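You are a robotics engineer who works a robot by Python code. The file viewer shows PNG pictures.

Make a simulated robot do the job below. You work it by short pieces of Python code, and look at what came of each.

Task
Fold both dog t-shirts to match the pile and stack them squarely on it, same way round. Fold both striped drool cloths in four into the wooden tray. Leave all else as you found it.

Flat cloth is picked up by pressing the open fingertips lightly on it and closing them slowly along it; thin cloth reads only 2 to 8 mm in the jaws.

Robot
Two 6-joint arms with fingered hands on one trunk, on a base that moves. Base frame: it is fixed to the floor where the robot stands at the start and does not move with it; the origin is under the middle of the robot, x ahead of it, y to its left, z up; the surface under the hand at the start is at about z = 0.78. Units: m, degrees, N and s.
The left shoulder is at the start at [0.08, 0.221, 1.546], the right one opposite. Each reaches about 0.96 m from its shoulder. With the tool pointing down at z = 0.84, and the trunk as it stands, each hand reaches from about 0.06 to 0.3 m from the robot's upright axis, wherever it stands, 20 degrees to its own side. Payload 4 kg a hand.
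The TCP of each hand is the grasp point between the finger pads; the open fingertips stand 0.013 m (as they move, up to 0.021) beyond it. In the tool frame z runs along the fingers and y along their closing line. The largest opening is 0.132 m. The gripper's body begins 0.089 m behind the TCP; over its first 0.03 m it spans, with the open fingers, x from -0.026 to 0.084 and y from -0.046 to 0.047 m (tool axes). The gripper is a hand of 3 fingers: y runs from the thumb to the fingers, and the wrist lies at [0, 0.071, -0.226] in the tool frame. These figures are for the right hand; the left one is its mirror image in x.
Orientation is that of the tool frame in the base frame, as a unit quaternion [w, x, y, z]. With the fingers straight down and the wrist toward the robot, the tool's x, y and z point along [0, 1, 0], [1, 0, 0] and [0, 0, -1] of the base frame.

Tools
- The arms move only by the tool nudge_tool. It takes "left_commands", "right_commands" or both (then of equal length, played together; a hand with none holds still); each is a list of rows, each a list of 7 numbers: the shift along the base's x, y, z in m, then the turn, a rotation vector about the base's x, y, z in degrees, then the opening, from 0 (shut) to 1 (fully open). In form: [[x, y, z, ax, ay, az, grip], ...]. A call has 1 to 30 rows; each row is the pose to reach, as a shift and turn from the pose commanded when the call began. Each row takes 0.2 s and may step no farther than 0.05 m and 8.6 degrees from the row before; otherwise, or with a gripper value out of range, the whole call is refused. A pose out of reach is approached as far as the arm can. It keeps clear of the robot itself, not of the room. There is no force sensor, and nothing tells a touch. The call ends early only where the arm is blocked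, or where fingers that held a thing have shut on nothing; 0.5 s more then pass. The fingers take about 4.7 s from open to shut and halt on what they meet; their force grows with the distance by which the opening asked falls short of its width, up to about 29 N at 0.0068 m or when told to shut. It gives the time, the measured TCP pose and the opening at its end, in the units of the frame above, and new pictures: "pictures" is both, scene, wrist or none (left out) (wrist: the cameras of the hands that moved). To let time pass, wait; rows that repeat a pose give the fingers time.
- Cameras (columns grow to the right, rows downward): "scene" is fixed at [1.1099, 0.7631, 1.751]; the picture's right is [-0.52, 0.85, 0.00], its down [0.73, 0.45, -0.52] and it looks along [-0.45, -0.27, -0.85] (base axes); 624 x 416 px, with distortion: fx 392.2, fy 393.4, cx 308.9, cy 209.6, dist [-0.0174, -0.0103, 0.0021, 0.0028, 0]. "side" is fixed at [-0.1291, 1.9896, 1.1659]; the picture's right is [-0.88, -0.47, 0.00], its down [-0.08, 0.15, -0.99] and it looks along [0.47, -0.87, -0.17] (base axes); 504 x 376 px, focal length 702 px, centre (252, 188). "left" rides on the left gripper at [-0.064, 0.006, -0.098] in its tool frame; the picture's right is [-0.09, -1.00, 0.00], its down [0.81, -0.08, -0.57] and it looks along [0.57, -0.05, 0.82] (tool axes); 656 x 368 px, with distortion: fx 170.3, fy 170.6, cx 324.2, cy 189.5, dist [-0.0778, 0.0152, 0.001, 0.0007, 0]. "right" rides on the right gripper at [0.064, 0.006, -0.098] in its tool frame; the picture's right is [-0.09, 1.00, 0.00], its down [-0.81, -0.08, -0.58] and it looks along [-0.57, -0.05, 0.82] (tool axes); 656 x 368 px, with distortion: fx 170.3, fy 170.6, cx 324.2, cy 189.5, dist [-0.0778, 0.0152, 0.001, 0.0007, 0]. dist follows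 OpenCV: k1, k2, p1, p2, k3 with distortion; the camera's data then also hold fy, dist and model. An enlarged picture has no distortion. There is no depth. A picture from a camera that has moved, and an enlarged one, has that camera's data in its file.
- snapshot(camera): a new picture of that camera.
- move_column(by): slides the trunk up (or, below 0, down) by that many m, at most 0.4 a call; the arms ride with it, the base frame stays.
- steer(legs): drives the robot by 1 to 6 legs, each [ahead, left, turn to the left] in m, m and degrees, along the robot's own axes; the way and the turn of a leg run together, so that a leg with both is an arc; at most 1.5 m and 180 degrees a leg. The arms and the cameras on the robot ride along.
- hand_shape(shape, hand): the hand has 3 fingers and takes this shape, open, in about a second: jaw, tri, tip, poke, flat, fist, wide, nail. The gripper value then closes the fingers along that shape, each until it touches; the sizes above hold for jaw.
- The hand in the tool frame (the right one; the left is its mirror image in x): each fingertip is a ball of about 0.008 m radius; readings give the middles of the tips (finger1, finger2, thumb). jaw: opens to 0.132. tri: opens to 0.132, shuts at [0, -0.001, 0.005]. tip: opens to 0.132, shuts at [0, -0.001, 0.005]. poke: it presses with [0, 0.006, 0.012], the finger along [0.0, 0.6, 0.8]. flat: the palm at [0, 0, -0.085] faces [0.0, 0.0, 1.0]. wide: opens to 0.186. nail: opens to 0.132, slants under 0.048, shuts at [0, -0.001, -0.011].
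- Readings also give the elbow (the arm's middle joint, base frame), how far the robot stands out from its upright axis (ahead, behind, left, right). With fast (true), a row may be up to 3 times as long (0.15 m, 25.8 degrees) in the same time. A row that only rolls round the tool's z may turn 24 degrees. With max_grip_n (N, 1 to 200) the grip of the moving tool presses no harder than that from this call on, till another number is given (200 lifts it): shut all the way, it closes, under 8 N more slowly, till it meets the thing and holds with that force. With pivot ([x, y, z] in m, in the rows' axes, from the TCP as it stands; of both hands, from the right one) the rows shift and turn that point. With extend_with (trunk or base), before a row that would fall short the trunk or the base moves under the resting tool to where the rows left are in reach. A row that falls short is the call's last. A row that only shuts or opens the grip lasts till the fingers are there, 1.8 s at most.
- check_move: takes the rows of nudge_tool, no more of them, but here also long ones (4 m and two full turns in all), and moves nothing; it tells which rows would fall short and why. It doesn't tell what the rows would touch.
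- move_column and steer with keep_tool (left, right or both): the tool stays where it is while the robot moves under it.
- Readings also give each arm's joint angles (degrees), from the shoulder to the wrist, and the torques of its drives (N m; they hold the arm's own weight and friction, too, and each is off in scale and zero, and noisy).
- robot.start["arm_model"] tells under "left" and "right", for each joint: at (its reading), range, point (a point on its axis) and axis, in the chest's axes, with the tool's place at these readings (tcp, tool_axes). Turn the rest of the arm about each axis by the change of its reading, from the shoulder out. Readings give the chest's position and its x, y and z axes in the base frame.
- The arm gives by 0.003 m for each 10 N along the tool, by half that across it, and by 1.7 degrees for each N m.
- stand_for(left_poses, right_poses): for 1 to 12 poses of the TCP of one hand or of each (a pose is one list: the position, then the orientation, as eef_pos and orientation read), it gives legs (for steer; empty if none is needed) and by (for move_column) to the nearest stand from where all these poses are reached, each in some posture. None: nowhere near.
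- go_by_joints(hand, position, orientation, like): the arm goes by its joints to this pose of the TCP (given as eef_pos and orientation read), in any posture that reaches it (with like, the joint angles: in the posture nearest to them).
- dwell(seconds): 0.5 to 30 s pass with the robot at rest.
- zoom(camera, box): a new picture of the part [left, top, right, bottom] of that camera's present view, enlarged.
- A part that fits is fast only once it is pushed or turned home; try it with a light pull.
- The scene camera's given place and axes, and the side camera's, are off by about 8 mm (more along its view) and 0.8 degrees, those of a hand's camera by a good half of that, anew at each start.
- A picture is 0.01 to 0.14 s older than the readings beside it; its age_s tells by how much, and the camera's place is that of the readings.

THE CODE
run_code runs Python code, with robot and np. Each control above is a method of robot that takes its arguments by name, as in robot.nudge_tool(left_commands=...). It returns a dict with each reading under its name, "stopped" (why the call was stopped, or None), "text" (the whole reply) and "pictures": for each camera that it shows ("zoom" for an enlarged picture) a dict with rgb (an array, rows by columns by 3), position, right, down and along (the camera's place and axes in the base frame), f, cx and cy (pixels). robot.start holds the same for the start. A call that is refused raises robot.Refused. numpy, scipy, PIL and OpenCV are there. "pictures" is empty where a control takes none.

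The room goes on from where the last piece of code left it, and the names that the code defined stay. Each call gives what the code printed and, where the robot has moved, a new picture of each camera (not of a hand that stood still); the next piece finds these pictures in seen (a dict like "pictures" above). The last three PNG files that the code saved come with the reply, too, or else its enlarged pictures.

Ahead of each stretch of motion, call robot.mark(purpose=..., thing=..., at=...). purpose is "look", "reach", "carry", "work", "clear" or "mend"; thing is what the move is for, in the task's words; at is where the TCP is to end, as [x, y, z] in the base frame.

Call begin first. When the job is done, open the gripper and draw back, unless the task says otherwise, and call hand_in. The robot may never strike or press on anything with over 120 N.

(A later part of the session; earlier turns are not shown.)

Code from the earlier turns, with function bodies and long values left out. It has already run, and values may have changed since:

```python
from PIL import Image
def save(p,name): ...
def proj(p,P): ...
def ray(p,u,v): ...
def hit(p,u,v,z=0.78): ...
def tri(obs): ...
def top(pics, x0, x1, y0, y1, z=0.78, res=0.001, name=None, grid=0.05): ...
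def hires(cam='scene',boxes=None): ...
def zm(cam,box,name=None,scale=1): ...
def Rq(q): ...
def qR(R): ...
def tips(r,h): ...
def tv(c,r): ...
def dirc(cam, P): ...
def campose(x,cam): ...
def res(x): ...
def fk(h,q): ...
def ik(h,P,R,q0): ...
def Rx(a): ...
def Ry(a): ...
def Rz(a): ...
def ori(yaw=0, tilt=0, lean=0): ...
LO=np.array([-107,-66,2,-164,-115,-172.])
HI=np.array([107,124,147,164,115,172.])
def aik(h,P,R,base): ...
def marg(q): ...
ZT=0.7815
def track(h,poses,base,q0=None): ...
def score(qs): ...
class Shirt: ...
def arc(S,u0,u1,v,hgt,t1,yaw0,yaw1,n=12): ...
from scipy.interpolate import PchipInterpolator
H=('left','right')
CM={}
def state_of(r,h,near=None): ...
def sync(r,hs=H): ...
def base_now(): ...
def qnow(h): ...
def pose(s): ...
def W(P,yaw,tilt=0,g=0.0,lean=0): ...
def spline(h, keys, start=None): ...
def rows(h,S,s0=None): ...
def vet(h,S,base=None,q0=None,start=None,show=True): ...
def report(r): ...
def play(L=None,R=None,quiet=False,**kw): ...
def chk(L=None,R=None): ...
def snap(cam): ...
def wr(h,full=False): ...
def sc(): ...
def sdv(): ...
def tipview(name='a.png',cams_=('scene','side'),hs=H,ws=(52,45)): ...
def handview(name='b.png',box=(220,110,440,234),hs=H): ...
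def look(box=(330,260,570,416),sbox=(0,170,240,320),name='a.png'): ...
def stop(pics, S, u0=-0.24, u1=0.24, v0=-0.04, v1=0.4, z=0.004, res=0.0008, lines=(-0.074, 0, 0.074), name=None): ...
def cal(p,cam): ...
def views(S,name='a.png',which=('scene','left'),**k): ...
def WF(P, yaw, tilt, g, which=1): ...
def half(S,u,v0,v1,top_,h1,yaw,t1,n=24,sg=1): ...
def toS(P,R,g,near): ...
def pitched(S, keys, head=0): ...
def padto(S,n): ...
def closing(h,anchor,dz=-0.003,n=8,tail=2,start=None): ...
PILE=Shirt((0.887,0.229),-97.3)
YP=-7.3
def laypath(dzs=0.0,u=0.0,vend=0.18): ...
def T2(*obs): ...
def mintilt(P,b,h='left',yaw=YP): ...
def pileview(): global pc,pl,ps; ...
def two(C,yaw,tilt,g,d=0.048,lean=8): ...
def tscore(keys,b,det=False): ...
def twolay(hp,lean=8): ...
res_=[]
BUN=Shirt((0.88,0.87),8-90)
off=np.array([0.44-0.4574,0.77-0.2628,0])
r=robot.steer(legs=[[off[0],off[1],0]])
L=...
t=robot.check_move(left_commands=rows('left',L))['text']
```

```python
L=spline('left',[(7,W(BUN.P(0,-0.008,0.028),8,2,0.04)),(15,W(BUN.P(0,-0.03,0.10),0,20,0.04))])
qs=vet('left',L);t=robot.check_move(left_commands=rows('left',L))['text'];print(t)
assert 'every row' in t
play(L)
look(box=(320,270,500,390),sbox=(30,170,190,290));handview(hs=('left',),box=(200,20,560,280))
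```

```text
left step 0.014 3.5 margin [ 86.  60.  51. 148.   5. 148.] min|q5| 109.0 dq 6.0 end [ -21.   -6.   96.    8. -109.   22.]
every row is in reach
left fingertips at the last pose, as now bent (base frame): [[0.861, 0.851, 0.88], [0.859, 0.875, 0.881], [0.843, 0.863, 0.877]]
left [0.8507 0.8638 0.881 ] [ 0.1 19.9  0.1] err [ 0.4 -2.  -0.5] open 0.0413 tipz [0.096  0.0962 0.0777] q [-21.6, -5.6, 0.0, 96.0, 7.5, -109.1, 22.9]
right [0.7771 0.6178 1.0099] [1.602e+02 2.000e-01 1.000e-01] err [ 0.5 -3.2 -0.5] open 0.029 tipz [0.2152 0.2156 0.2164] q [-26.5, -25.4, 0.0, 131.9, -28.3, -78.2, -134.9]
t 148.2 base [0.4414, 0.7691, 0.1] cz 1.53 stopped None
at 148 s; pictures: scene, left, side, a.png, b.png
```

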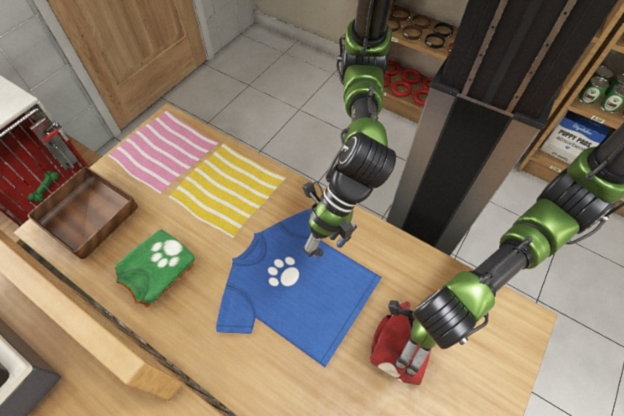

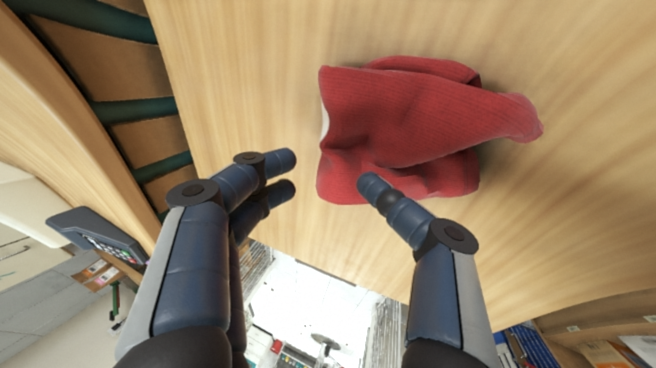

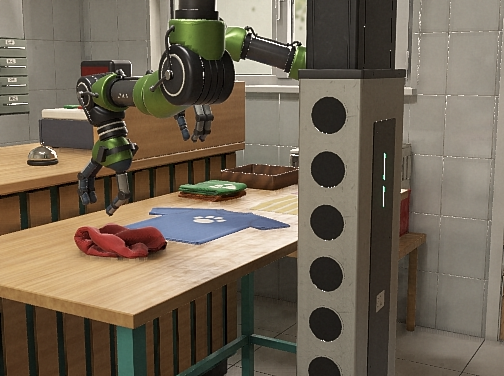

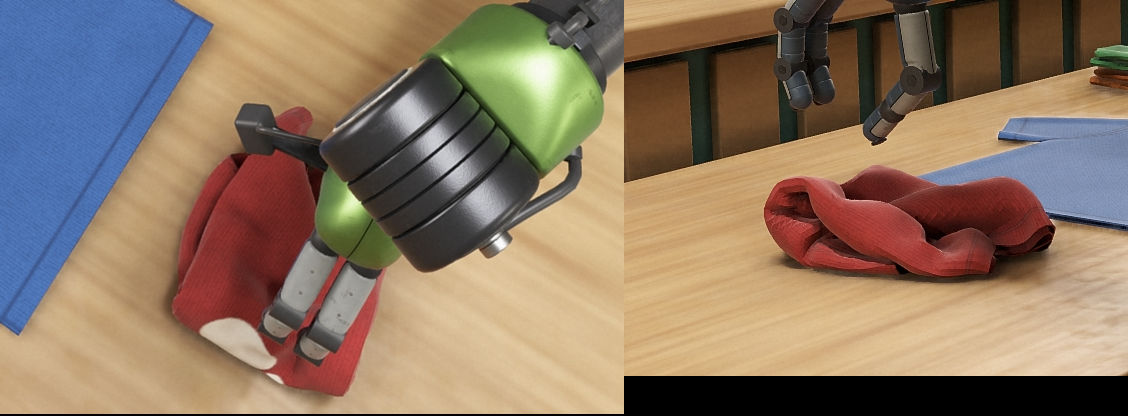

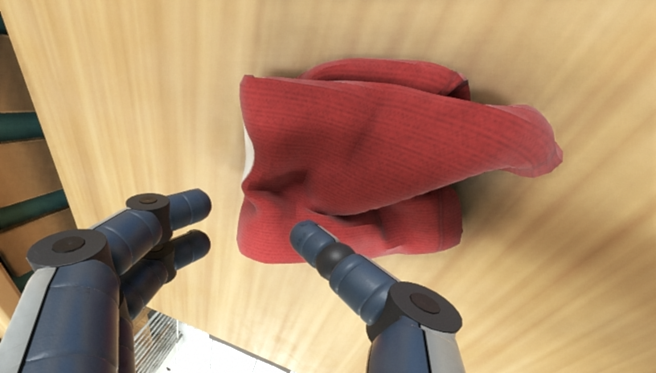

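```python
L=spline('left',[(4,W([0.85,0.875,0.895],-18,22,0.04)),(15,W([0.81,0.94,0.90],-100,6,0.04)),(26,W([0.75,0.96,0.90],-168,0,0.04,4))])
R=padto(spline('right',[(16,W([0.75,0.70,0.90],184,0,0.04,-4))]),26)
R=np.vstack([[CM['right']]*10,R[:16]])
qs=vet('left',L);vet('right',R);chk(L,R)
```

```text
left step 0.009 8.4 margin [ 86.  32.  29. 128.   3.  23.] min|q5| 46.0 dq 9.0 end [ -10.  -34.  118.  -16.  -46. -149.]
right step 0.013 2.3 margin [ 67.  39.  15. 135.  37.  38.] min|q5| 54.0 dq 2.0 end [ -40.  -27.  114.  -24.  -54. -134.]
every row is in reach
left fingertips at the last pose, as now bent (base frame): [[0.72, 0.963, 0.894], [0.725, 0.94, 0.896], [0.779, 0.963, 0.896]]
right fingertips at the last pose, as now bent (base frame): [[0.729, 0.684, 0.894], [0.728, 0.708, 0.895], [0.774, 0.699, 0.895]]
at 148 s; pictures: scene, side
```

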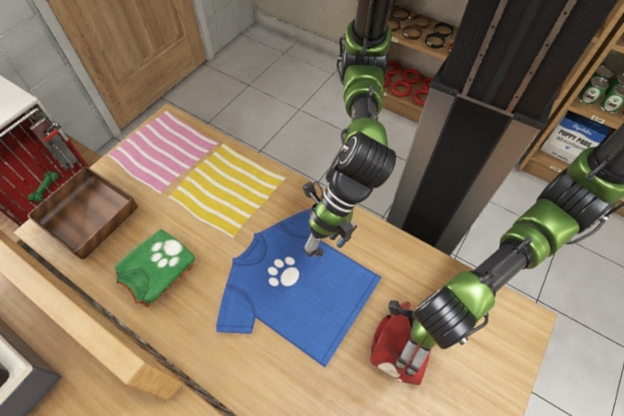

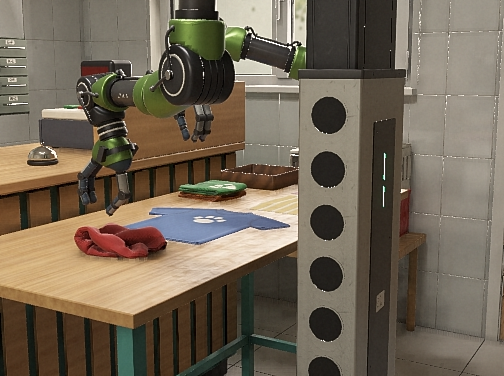

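```python
robot.mark(purpose='mend',thing='red dog t-shirt, hem corners',at=[0.70,0.88,0.80])
play(L,R)
pc=cal(zm('scene',[345,285,465,395],'a.png',2),'scene')
ps=cal(zm('side',[65,200,180,275],'b.png',2),'side')
pl=cal(zm('left',[220,130,440,300]),'left');pr=cal(zm('right',[200,130,420,300]),'right')
Image.fromarray(np.hstack([pl['rgb'],pr['rgb']])).save('c.png')
```

```text
left [0.7501 0.9579 0.9001] [-168.     0.     4.2] err [ 0.1 -2.1  0.1] open 0.0413 tipz [0.1042 0.1065 0.1069] q [-10.7, -33.7, 0.0, 118.0, -15.6, -46.5, -149.0]
right [0.7498 0.6969 0.9002] [ 1.842e+02  1.000e-01 -4.000e+00] err [-0.2 -3.1  0.2] open 0.0381 tipz [0.1044 0.1066 0.107 ] q [-38.8, -26.7, 0.0, 114.3, -23.5, -53.9, -135.6]
t 153.8 base [0.4414, 0.7691, 0.1] cz 1.53 stopped None
at 154 s; pictures: scene, right, left, side, a.png, b.png, c.png
```

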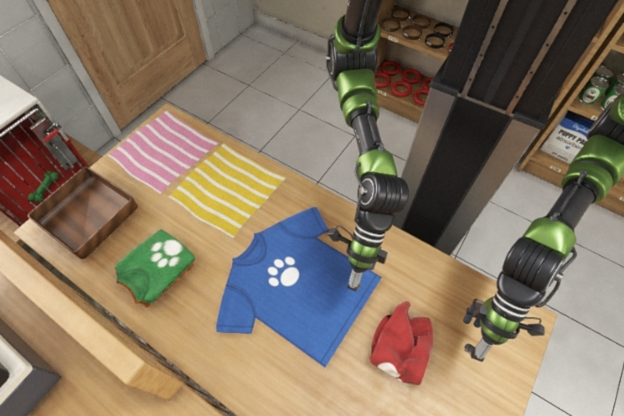

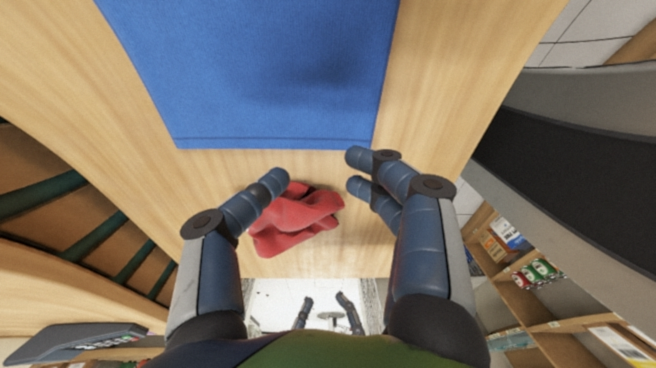

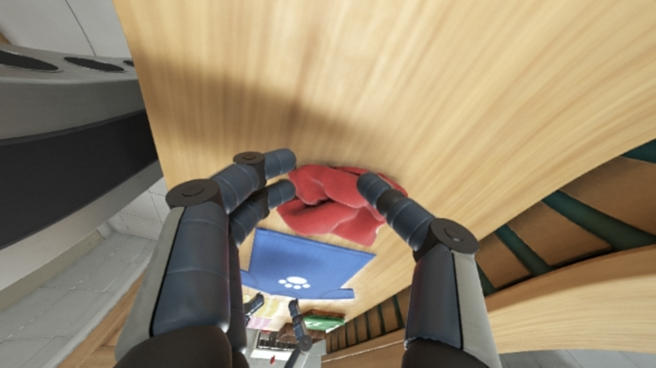

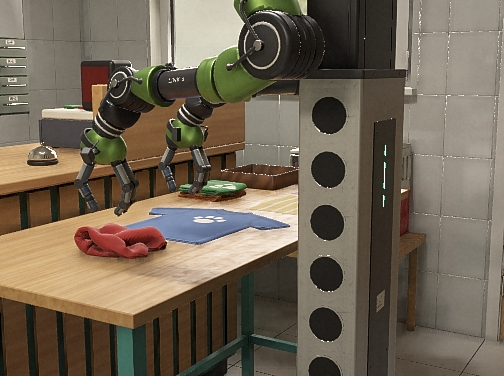

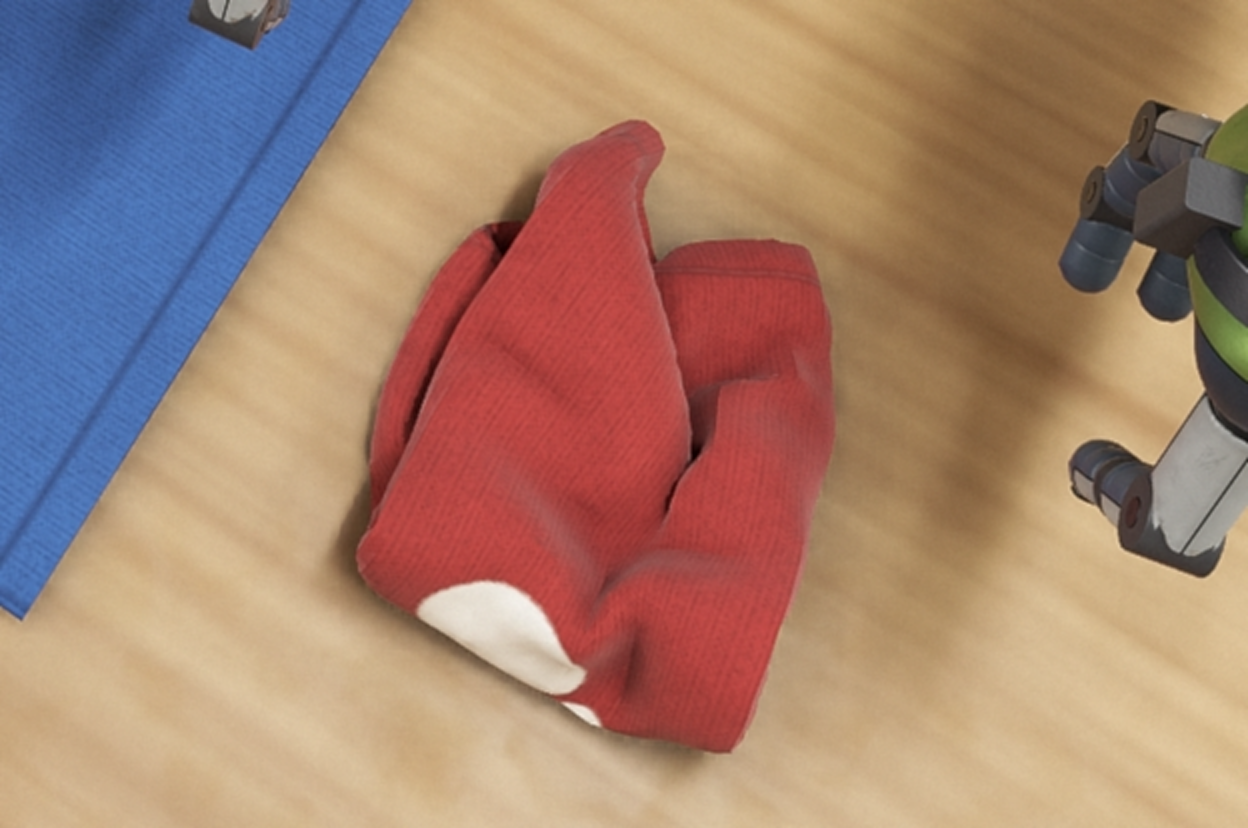

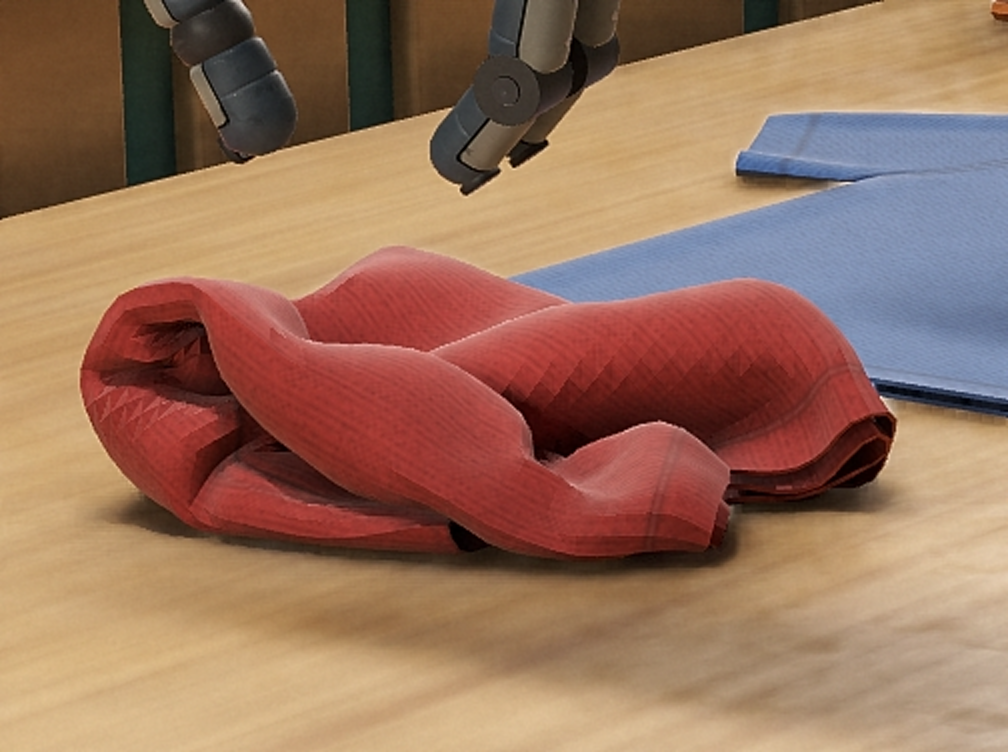

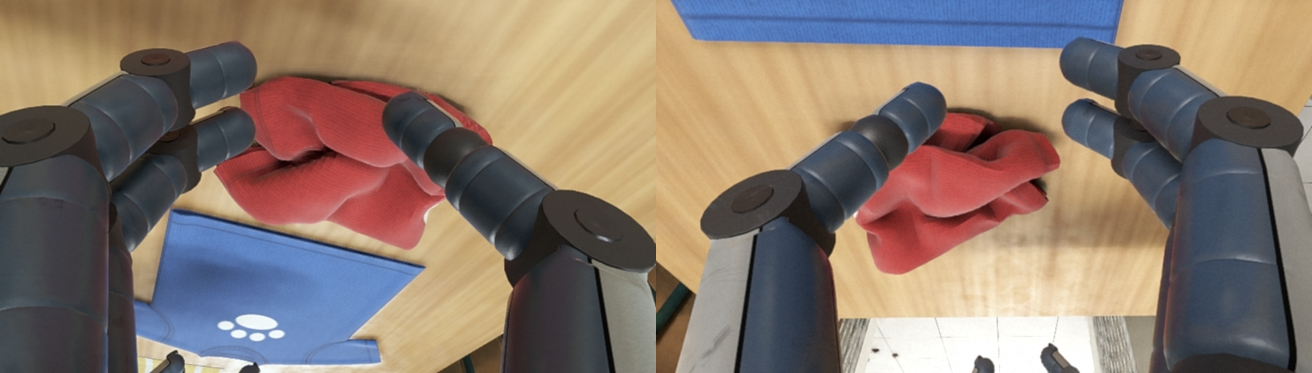

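```python
def T3(*obs):
    X,e=tri([(p,u/2,v/2) for p,u,v in obs]);return X[:2].round(3),round(X[2]-ZT,3),np.round(e,4)
print('-y corner',T3((pc,645,125),(ps,890,420),(pl,2*217,2*172),(pr,2*(1058-656),2*160)))
print('+y corner',T3((pc,806,248),(ps,722,540),(pr,2*(1046-656),2*198)))
print('ridge',T3((pc,560,200),(ps,770,285)))
print('fold +y',T3((pc,735,745),(ps,120,305)),'fold -y',T3((pc,362,560),(ps,395,248)))
a=top(pc,0.64,0.92,0.72,0.98,z=ZT+0.012,res=0.0004,name='a.png',grid=0.02)
top(wr('right'),0.64,0.92,0.72,0.98,z=ZT+0.012,res=0.0004,name='b.png',grid=0.02)
zm('side',[125,215,175,265],'c.png',2)
```

```text
-y corner (array([0.716, 0.815]), np.float64(0.023), array([0.0029, 0.0023, 0.0018, 0.002 ]))
+y corner (array([0.72 , 0.878]), np.float64(0.007), array([0.0028, 0.0028, 0.0038]))
ridge (array([0.759, 0.802]), np.float64(0.047), array([0.0017, 0.0017]))
fold +y (array([0.876, 0.909]), np.float64(0.051), array([0.0058, 0.0058])) fold -y (array([0.886, 0.796]), np.float64(0.042), array([0.0046, 0.0046]))
at 154 s; pictures: a.png, b.png, c.png
```

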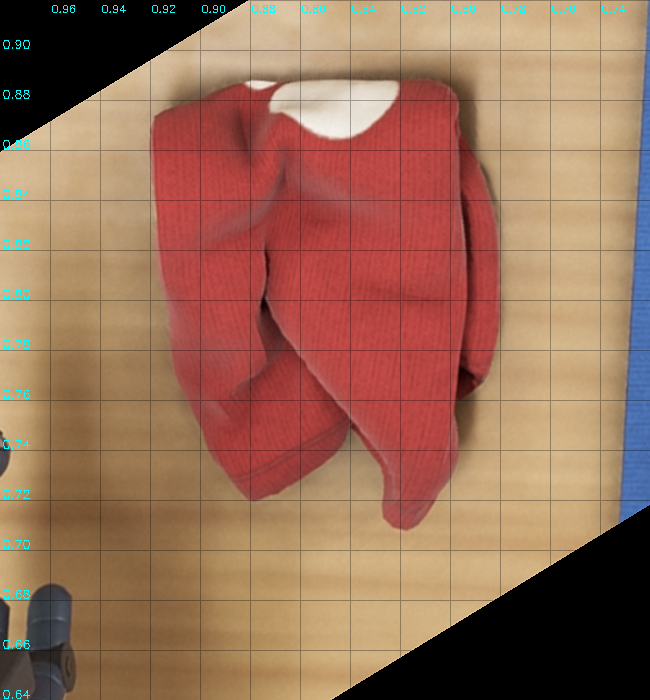

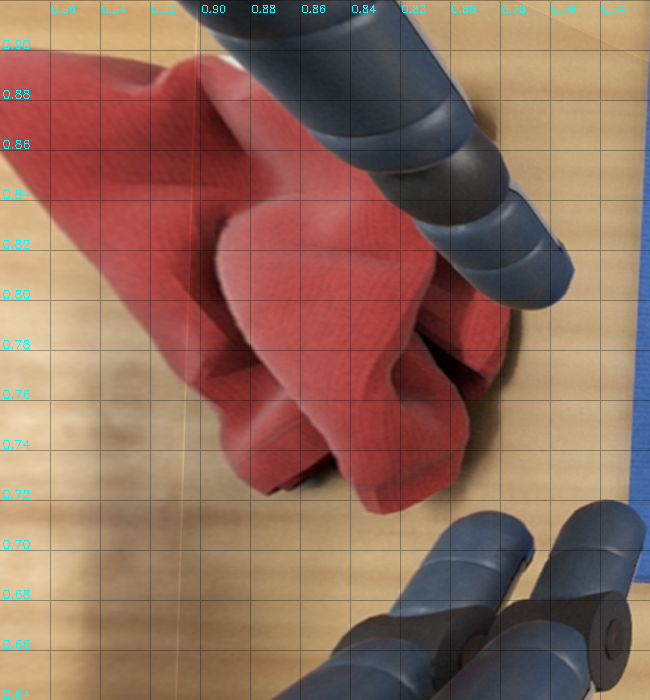

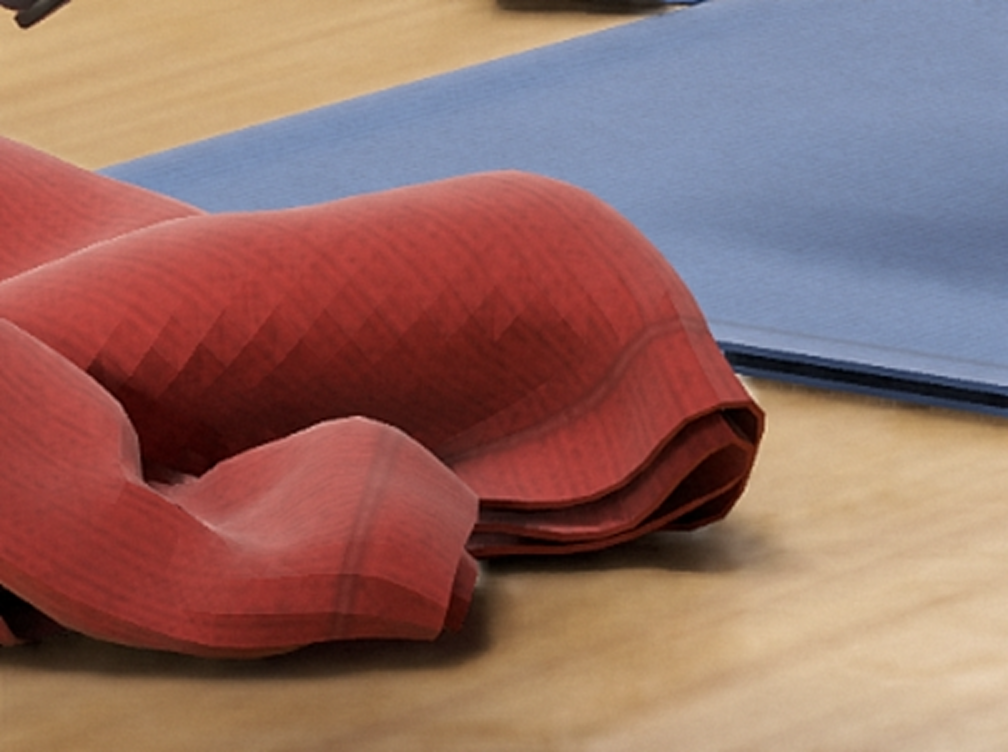

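```python
gl=W([0.7285,0.882,ZT+0.0135],-172,0,0.028,15);gr=W([0.7255,0.813,ZT+0.0135],178,0,0.028,-15)
up=np.array([0,0,0.055,0,0,0,0])
L=spline('left',[(8,gl+up),(15,gl)]);R=spline('right',[(8,gr+up),(15,gr)])
vet('left',L);vet('right',R);chk(L,R)
def wristpos(s): return s[:3]+pose(s)[1]@np.array([0,0.0707,-0.2256])
print(wristpos(gl),wristpos(gr))
```

```text
left step 0.017 2.1 margin [ 82.  31.  29. 140.  69.  23.] min|q5| 26.0 dq 3.0 end [ -25.  -30.   96.  -24.  -26. -124.]
right step 0.023 2.3 margin [ 49.  39.  33. 123.  61.  38.] min|q5| 45.0 dq 6.0 end [-58. -16.  87. -41. -45. -92.]
every row is in reach
left fingertips at the last pose, as now bent (base frame): [[0.699, 0.886, 0.787], [0.703, 0.863, 0.794], [0.758, 0.883, 0.791]]
right fingertips at the last pose, as now bent (base frame): [[0.699, 0.801, 0.785], [0.699, 0.824, 0.793], [0.755, 0.811, 0.791]]
[0.65036179 0.92998179 1.01291287] [0.6528053  0.75711339 1.01291287]
at 154 s; pictures: scene, side
```

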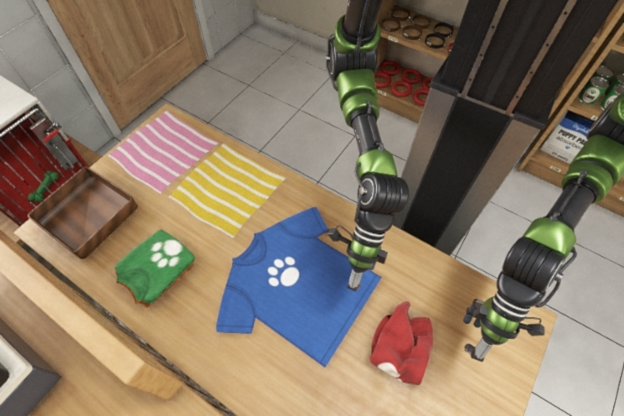

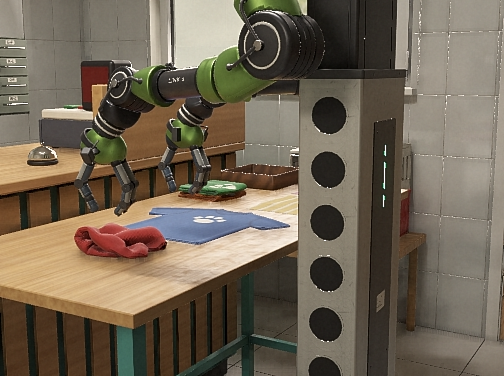

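```python
gl=W([0.7285,0.884,ZT+0.0145],-173,0,0.028,12);gr=W([0.7255,0.815,ZT+0.0145],179,0,0.028,-12)
L=spline('left',[(8,gl+up),(15,gl)]);R=spline('right',[(8,gr+up),(15,gr)])
def ok(L=None,R=None):
    kw={}
    for h,s in zip(H,(L,R)):
        if s is not None:
            idx=np.unique(np.round(np.linspace(0,len(s)-1,min(30,len(s)))).astype(int));kw[h+'_commands']=rows(h,np.array(s)[idx])
    t=robot.check_move(**kw)['text']
    if 'every row' not in t: print(t);raise RuntimeError('not in reach')
ok(L,R);play(L,R);handview('a.png')
r=play(closing('left',1),closing('right',1),max_grip_n=18)
for h in H: print(r[h+'_fingertips'])
handview()
```

```text
left [0.7284 0.8819 0.7975] [-173.3   -0.3   12.2] err [-0.1 -2.1  1.5] open 0.0288 tipz [0.0011 0.0052 0.0042] q [-27.3, -29.6, 0.0, 96.7, -27.1, -29.9, -122.3]
right [0.7262 0.8129 0.7985] [179.2  -0.4 -12.3] err [ 0.7 -2.1  2.5] open 0.029 tipz [0.0009 0.0069 0.0057] q [-58.6, -14.7, 0.0, 87.1, -40.0, -47.8, -94.9]
t 157.2 base [0.4414, 0.7691, 0.1] cz 1.5302 stopped None
left [0.749  0.8849 0.7947] [-1.732e+02 -1.000e-01  1.220e+01] err [-0.8 -1.7  1.7] open 0.0074 tipz [-0.0002  0.004   0.0056] q [-23.2, -26.9, 0.0, 94.9, -21.8, -29.3, -130.3]
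right [0.746  0.8123 0.7952] [179.1   0.  -12.3] err [-1.  -2.3  2.2] open 0.0107 tipz [-0.0001  0.0053  0.0061] q [-54.6, -12.8, 0.0, 85.1, -37.9, -45.5, -99.3]
t 159.7 base [0.4413, 0.7691, 0.1] cz 1.53 stopped None
[[-0.0121, 0.0068, 0.0029], [0.0119, 0.0073, 0.0038], [-0.0001, -0.0055, -0.0004]]
[[0.0122, 0.0102, 0.0033], [-0.0117, 0.0101, 0.003], [-0.0005, -0.0059, -0.0003]]
at 160 s; pictures: scene, right, left, side, a.png, b.png
```

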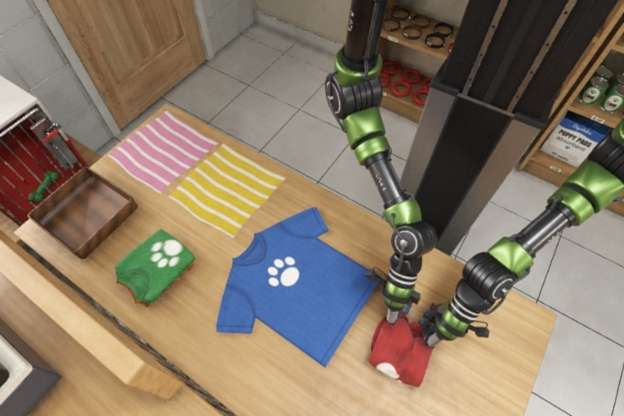

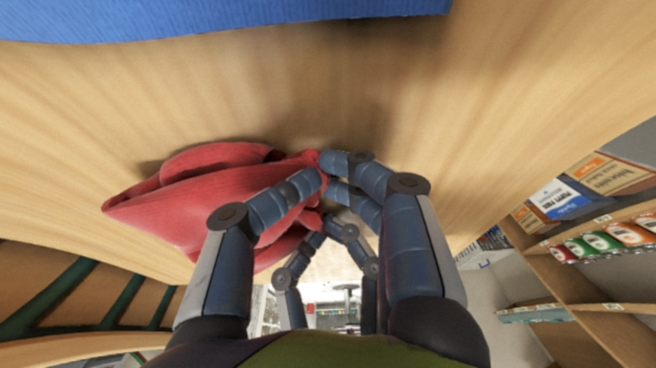

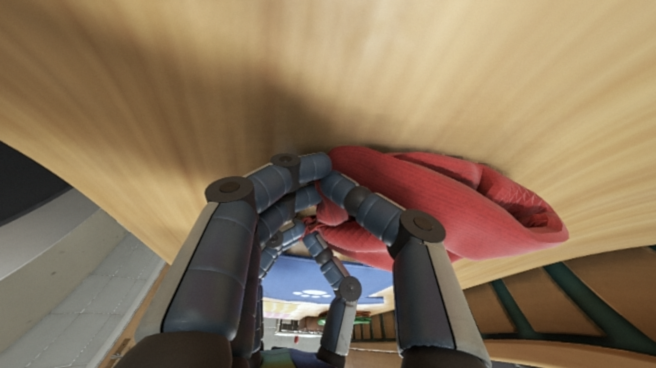

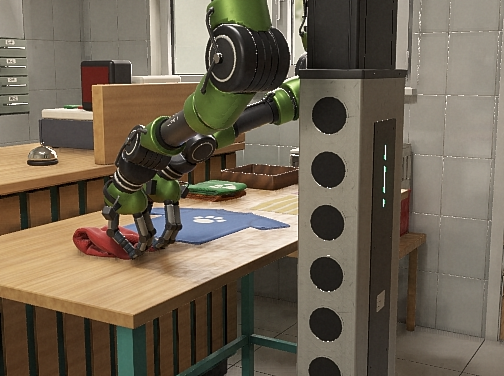

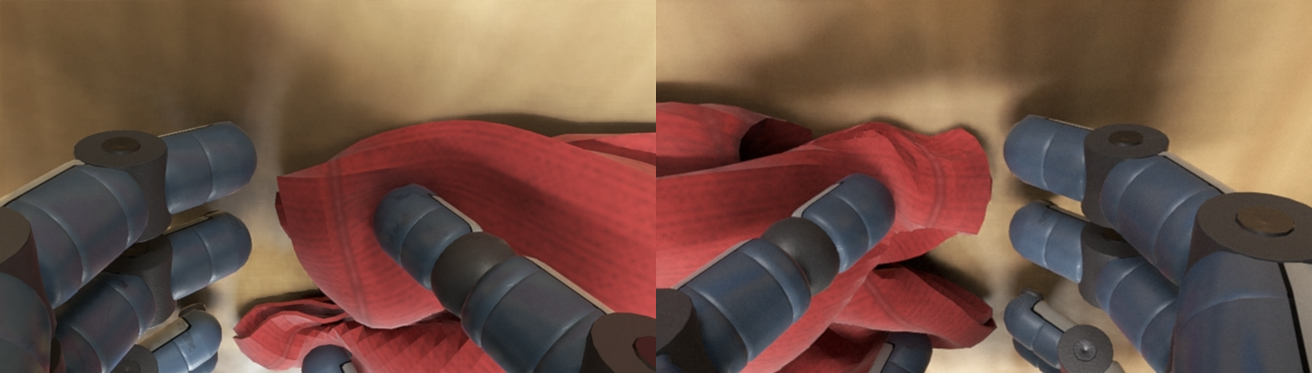

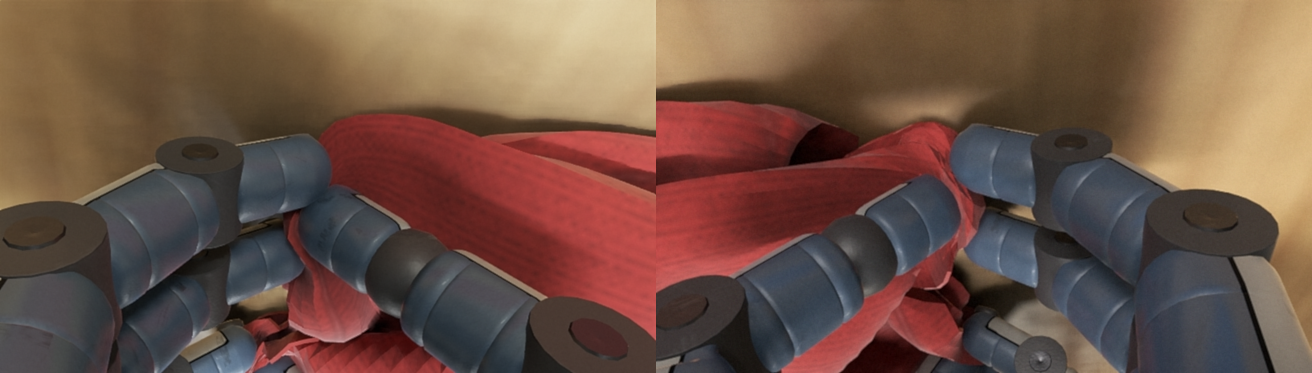

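```python
def tw(keys):
    return spline('left',[(k,a[0]) for k,a in keys]),spline('right',[(k,a[1]) for k,a in keys])
L,R=tw([(6,two([0.77,0.851,ZT+0.07],183,2,0,0.046,10)),(15,two([0.865,0.855,ZT+0.165],183,10,0,0.051,9))])
vet('left',L);vet('right',R);ok(L,R);play(L,R)
look(box=(320,260,520,394),sbox=(20,140,200,290));handview(box=(150,60,500,256))
```

```text
left step 0.02 1.2 margin [ 84.  38.  36. 142.  46.   6.] min|q5| 29.0 dq 5.0 end [  -9.  -11.  111.    2.  -69. -166.]
right step 0.02 1.2 margin [ 52.  52.  47. 125.  45.  27.] min|q5| 45.0 dq 5.0 end [ -34.    0.   99.   -9.  -70. -145.]
left [0.8623 0.9036 0.9466] [-176.9   10.     9. ] err [-0.  -2.3  0.1] open 0.0035 tipz [0.1526 0.156  0.155 ] q [-9.4, -10.5, 0.0, 110.9, 1.5, -69.2, -165.3]
right [0.8681 0.8014 0.9459] [183.   10.   -9.1] err [ 0.4 -2.7 -0.6] open 0.005 tipz [0.1515 0.1559 0.1536] q [-34.1, 0.4, 0.0, 99.8, -8.8, -70.1, -145.6]
t 164.3 base [0.4414, 0.7691, 0.1] cz 1.53 stopped None
at 164 s; pictures: scene, right, left, side, a.png, b.png
```

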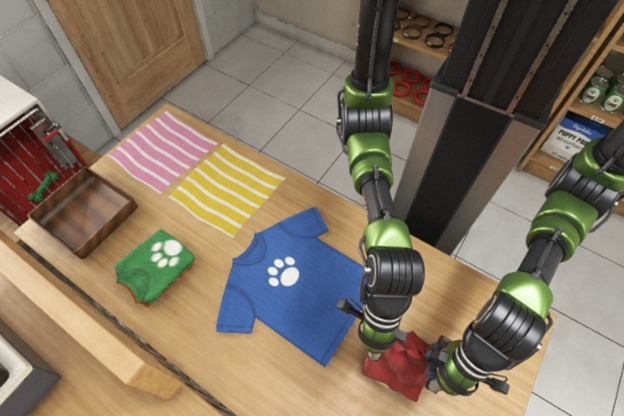

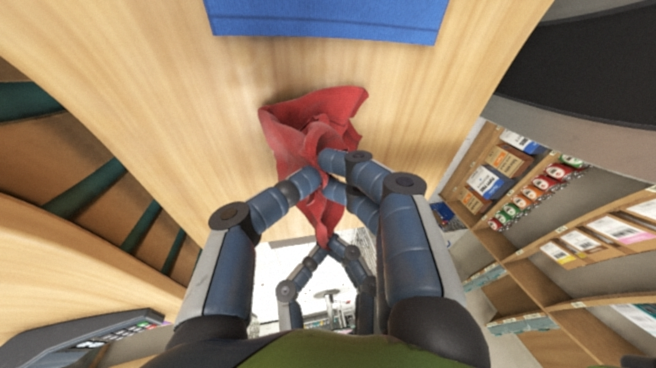

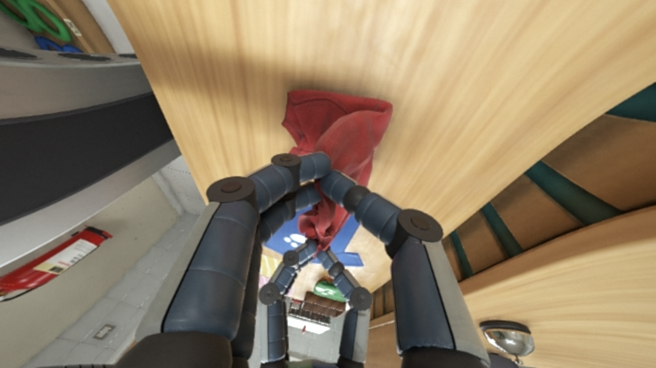

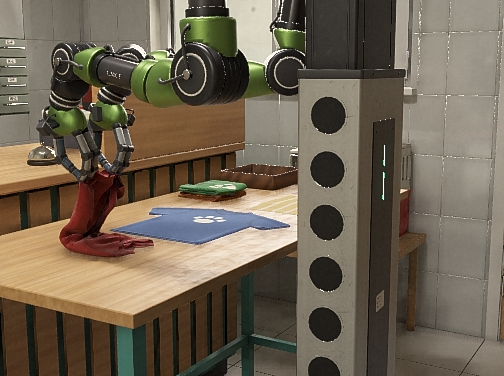

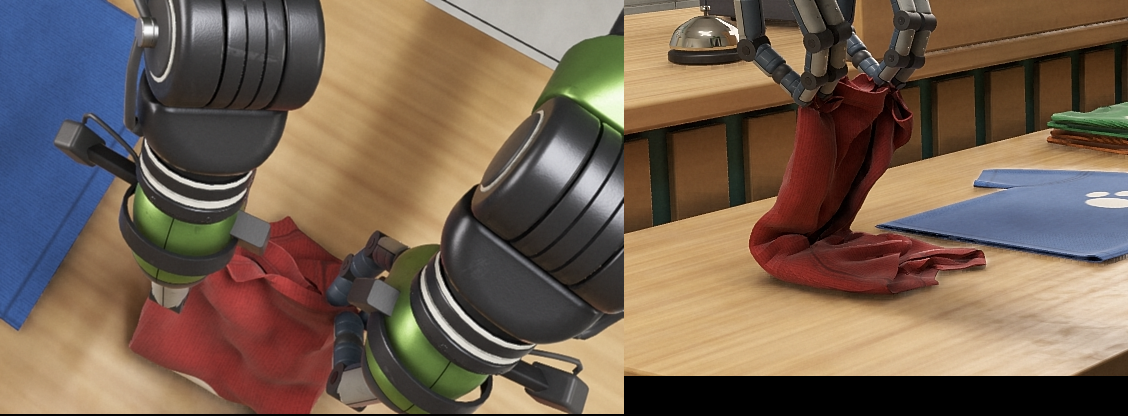

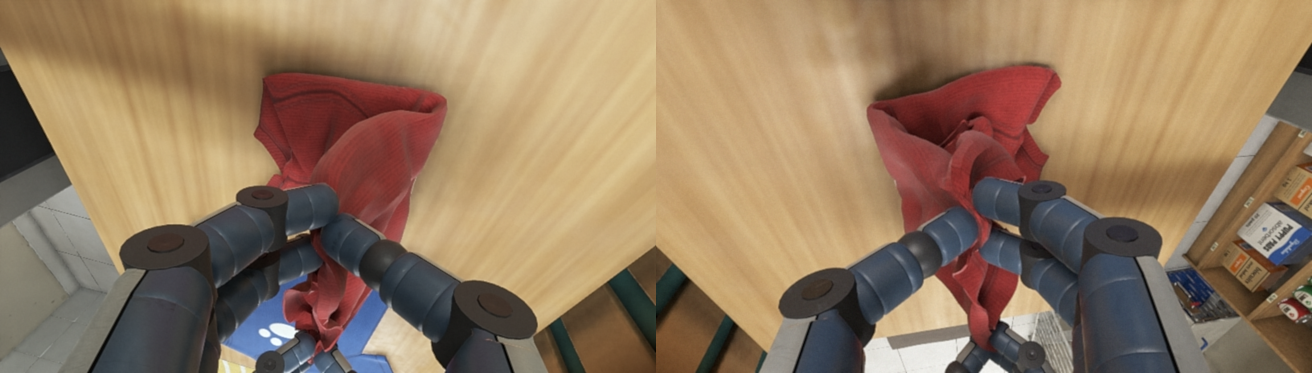

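```python
ps=cal(zm('side',[45,160,175,270],'a.png',2),'side')
pr=cal(zm('right',[230,70,400,270],'b.png',2),'right')
pl=cal(zm('left',[250,70,420,270],'c.png',2),'left')
```

```text
at 164 s; pictures: a.png, b.png, c.png
```

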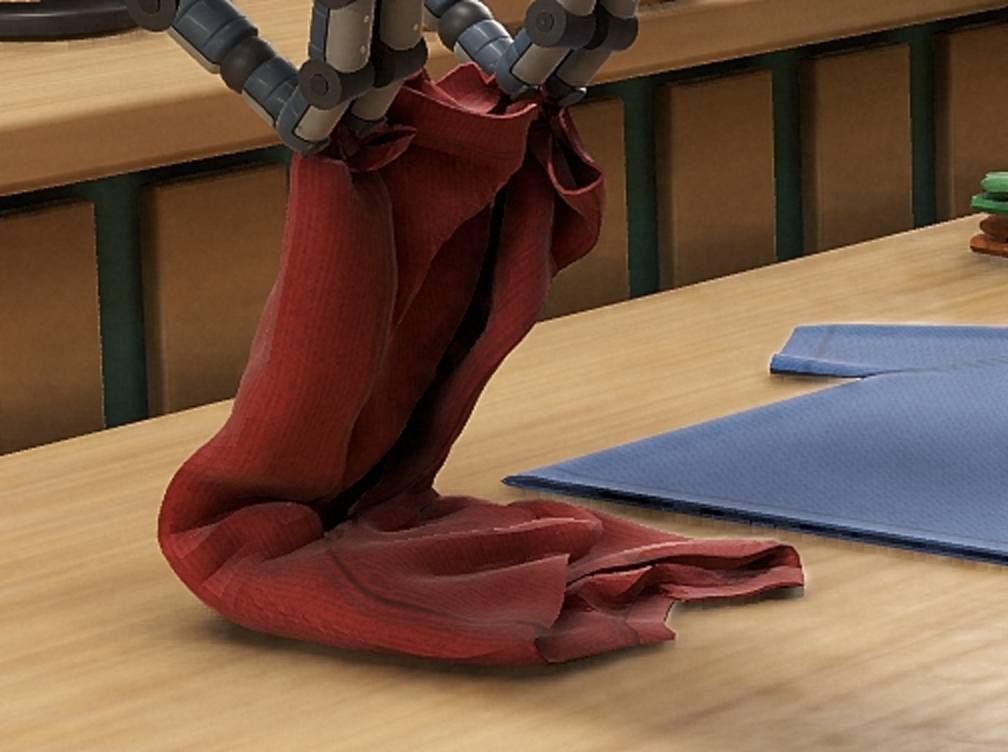

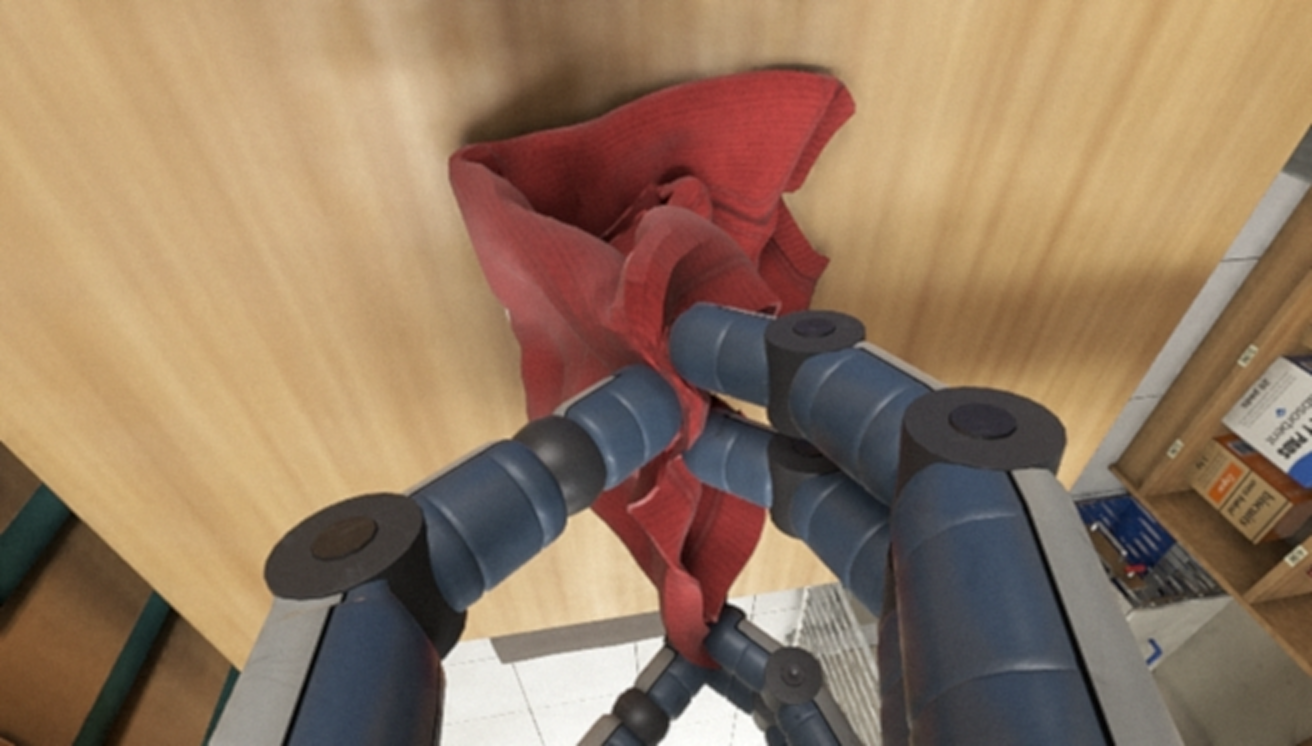

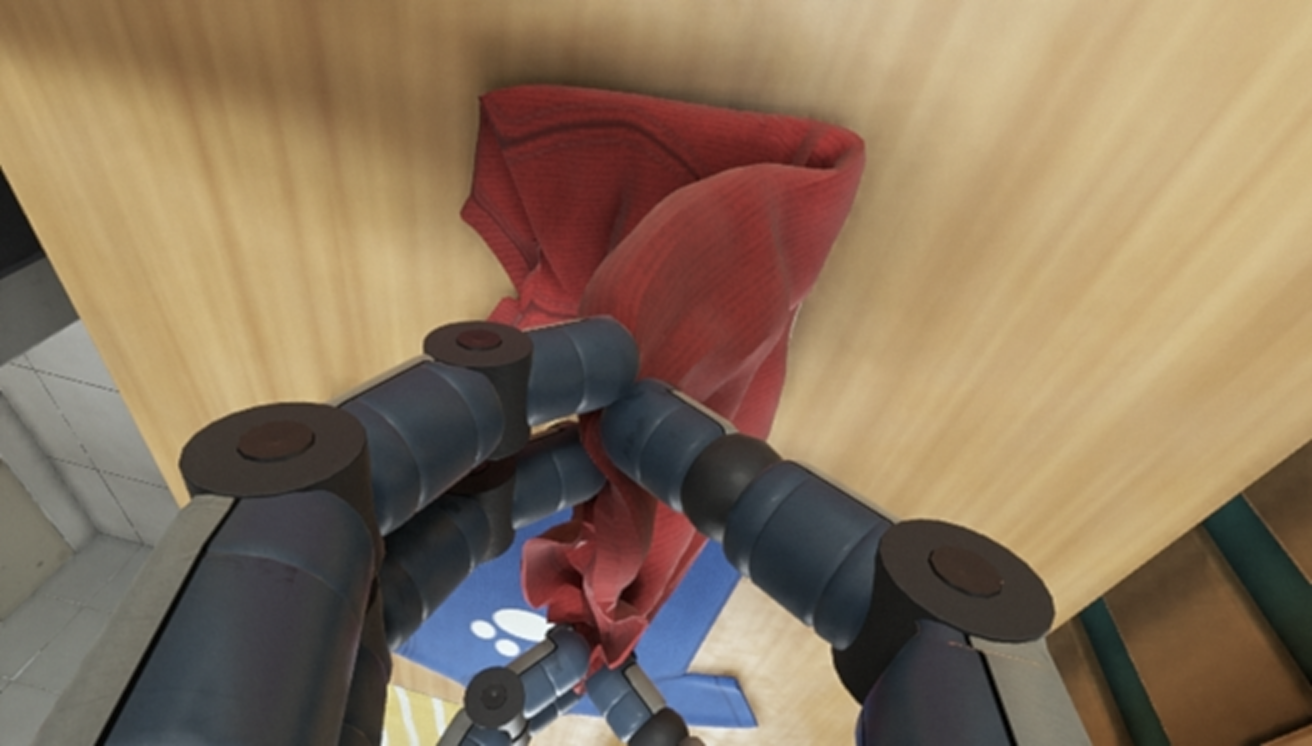

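```python
L,R=tw([(6,two([0.925,0.858,ZT+0.17],184,2,0,0.056,8)),(15,two([1.02,0.862,ZT+0.10],185,-18,0,0.058,7))])
vet('left',L);vet('right',R);ok(L,R);play(L,R)
ps=cal(zm('side',[0,170,170,290],'a.png',2),'side')
handview(box=(200,60,560,262));look(box=(300,270,520,416),name='c.png')
```

```text
left step 0.018 3.0 margin [ 98.  55.  36. 144.  46.   6.] min|q5| 26.0 dq 5.0 end [  -9.   -2.   84.  -20.  -26. -149.]
right step 0.018 3.0 margin [ 73.  66.  48. 125.  45.  25.] min|q5| 30.0 dq 5.0 end [ -31.    9.   71.  -39.  -30. -125.]
left [1.0151 0.9172 0.8815] [-175.2  -17.9    7.2] err [ 0.2 -2.6  0. ] open 0.0034 tipz [0.0849 0.0863 0.0926] q [-9.5, -2.0, 0.0, 84.8, -19.1, -26.1, -149.1]
right [1.0257 0.8014 0.8804] [185.2 -18.   -7.2] err [ 0.6 -2.8 -1.1] open 0.0051 tipz [0.0822 0.0861 0.0905] q [-30.4, 9.2, 0.0, 71.5, -37.9, -29.5, -126.0]
t 168.0 base [0.4414, 0.7691, 0.1] cz 1.53 stopped None
at 168 s; pictures: scene, right, left, side, a.png, b.png, c.png
```

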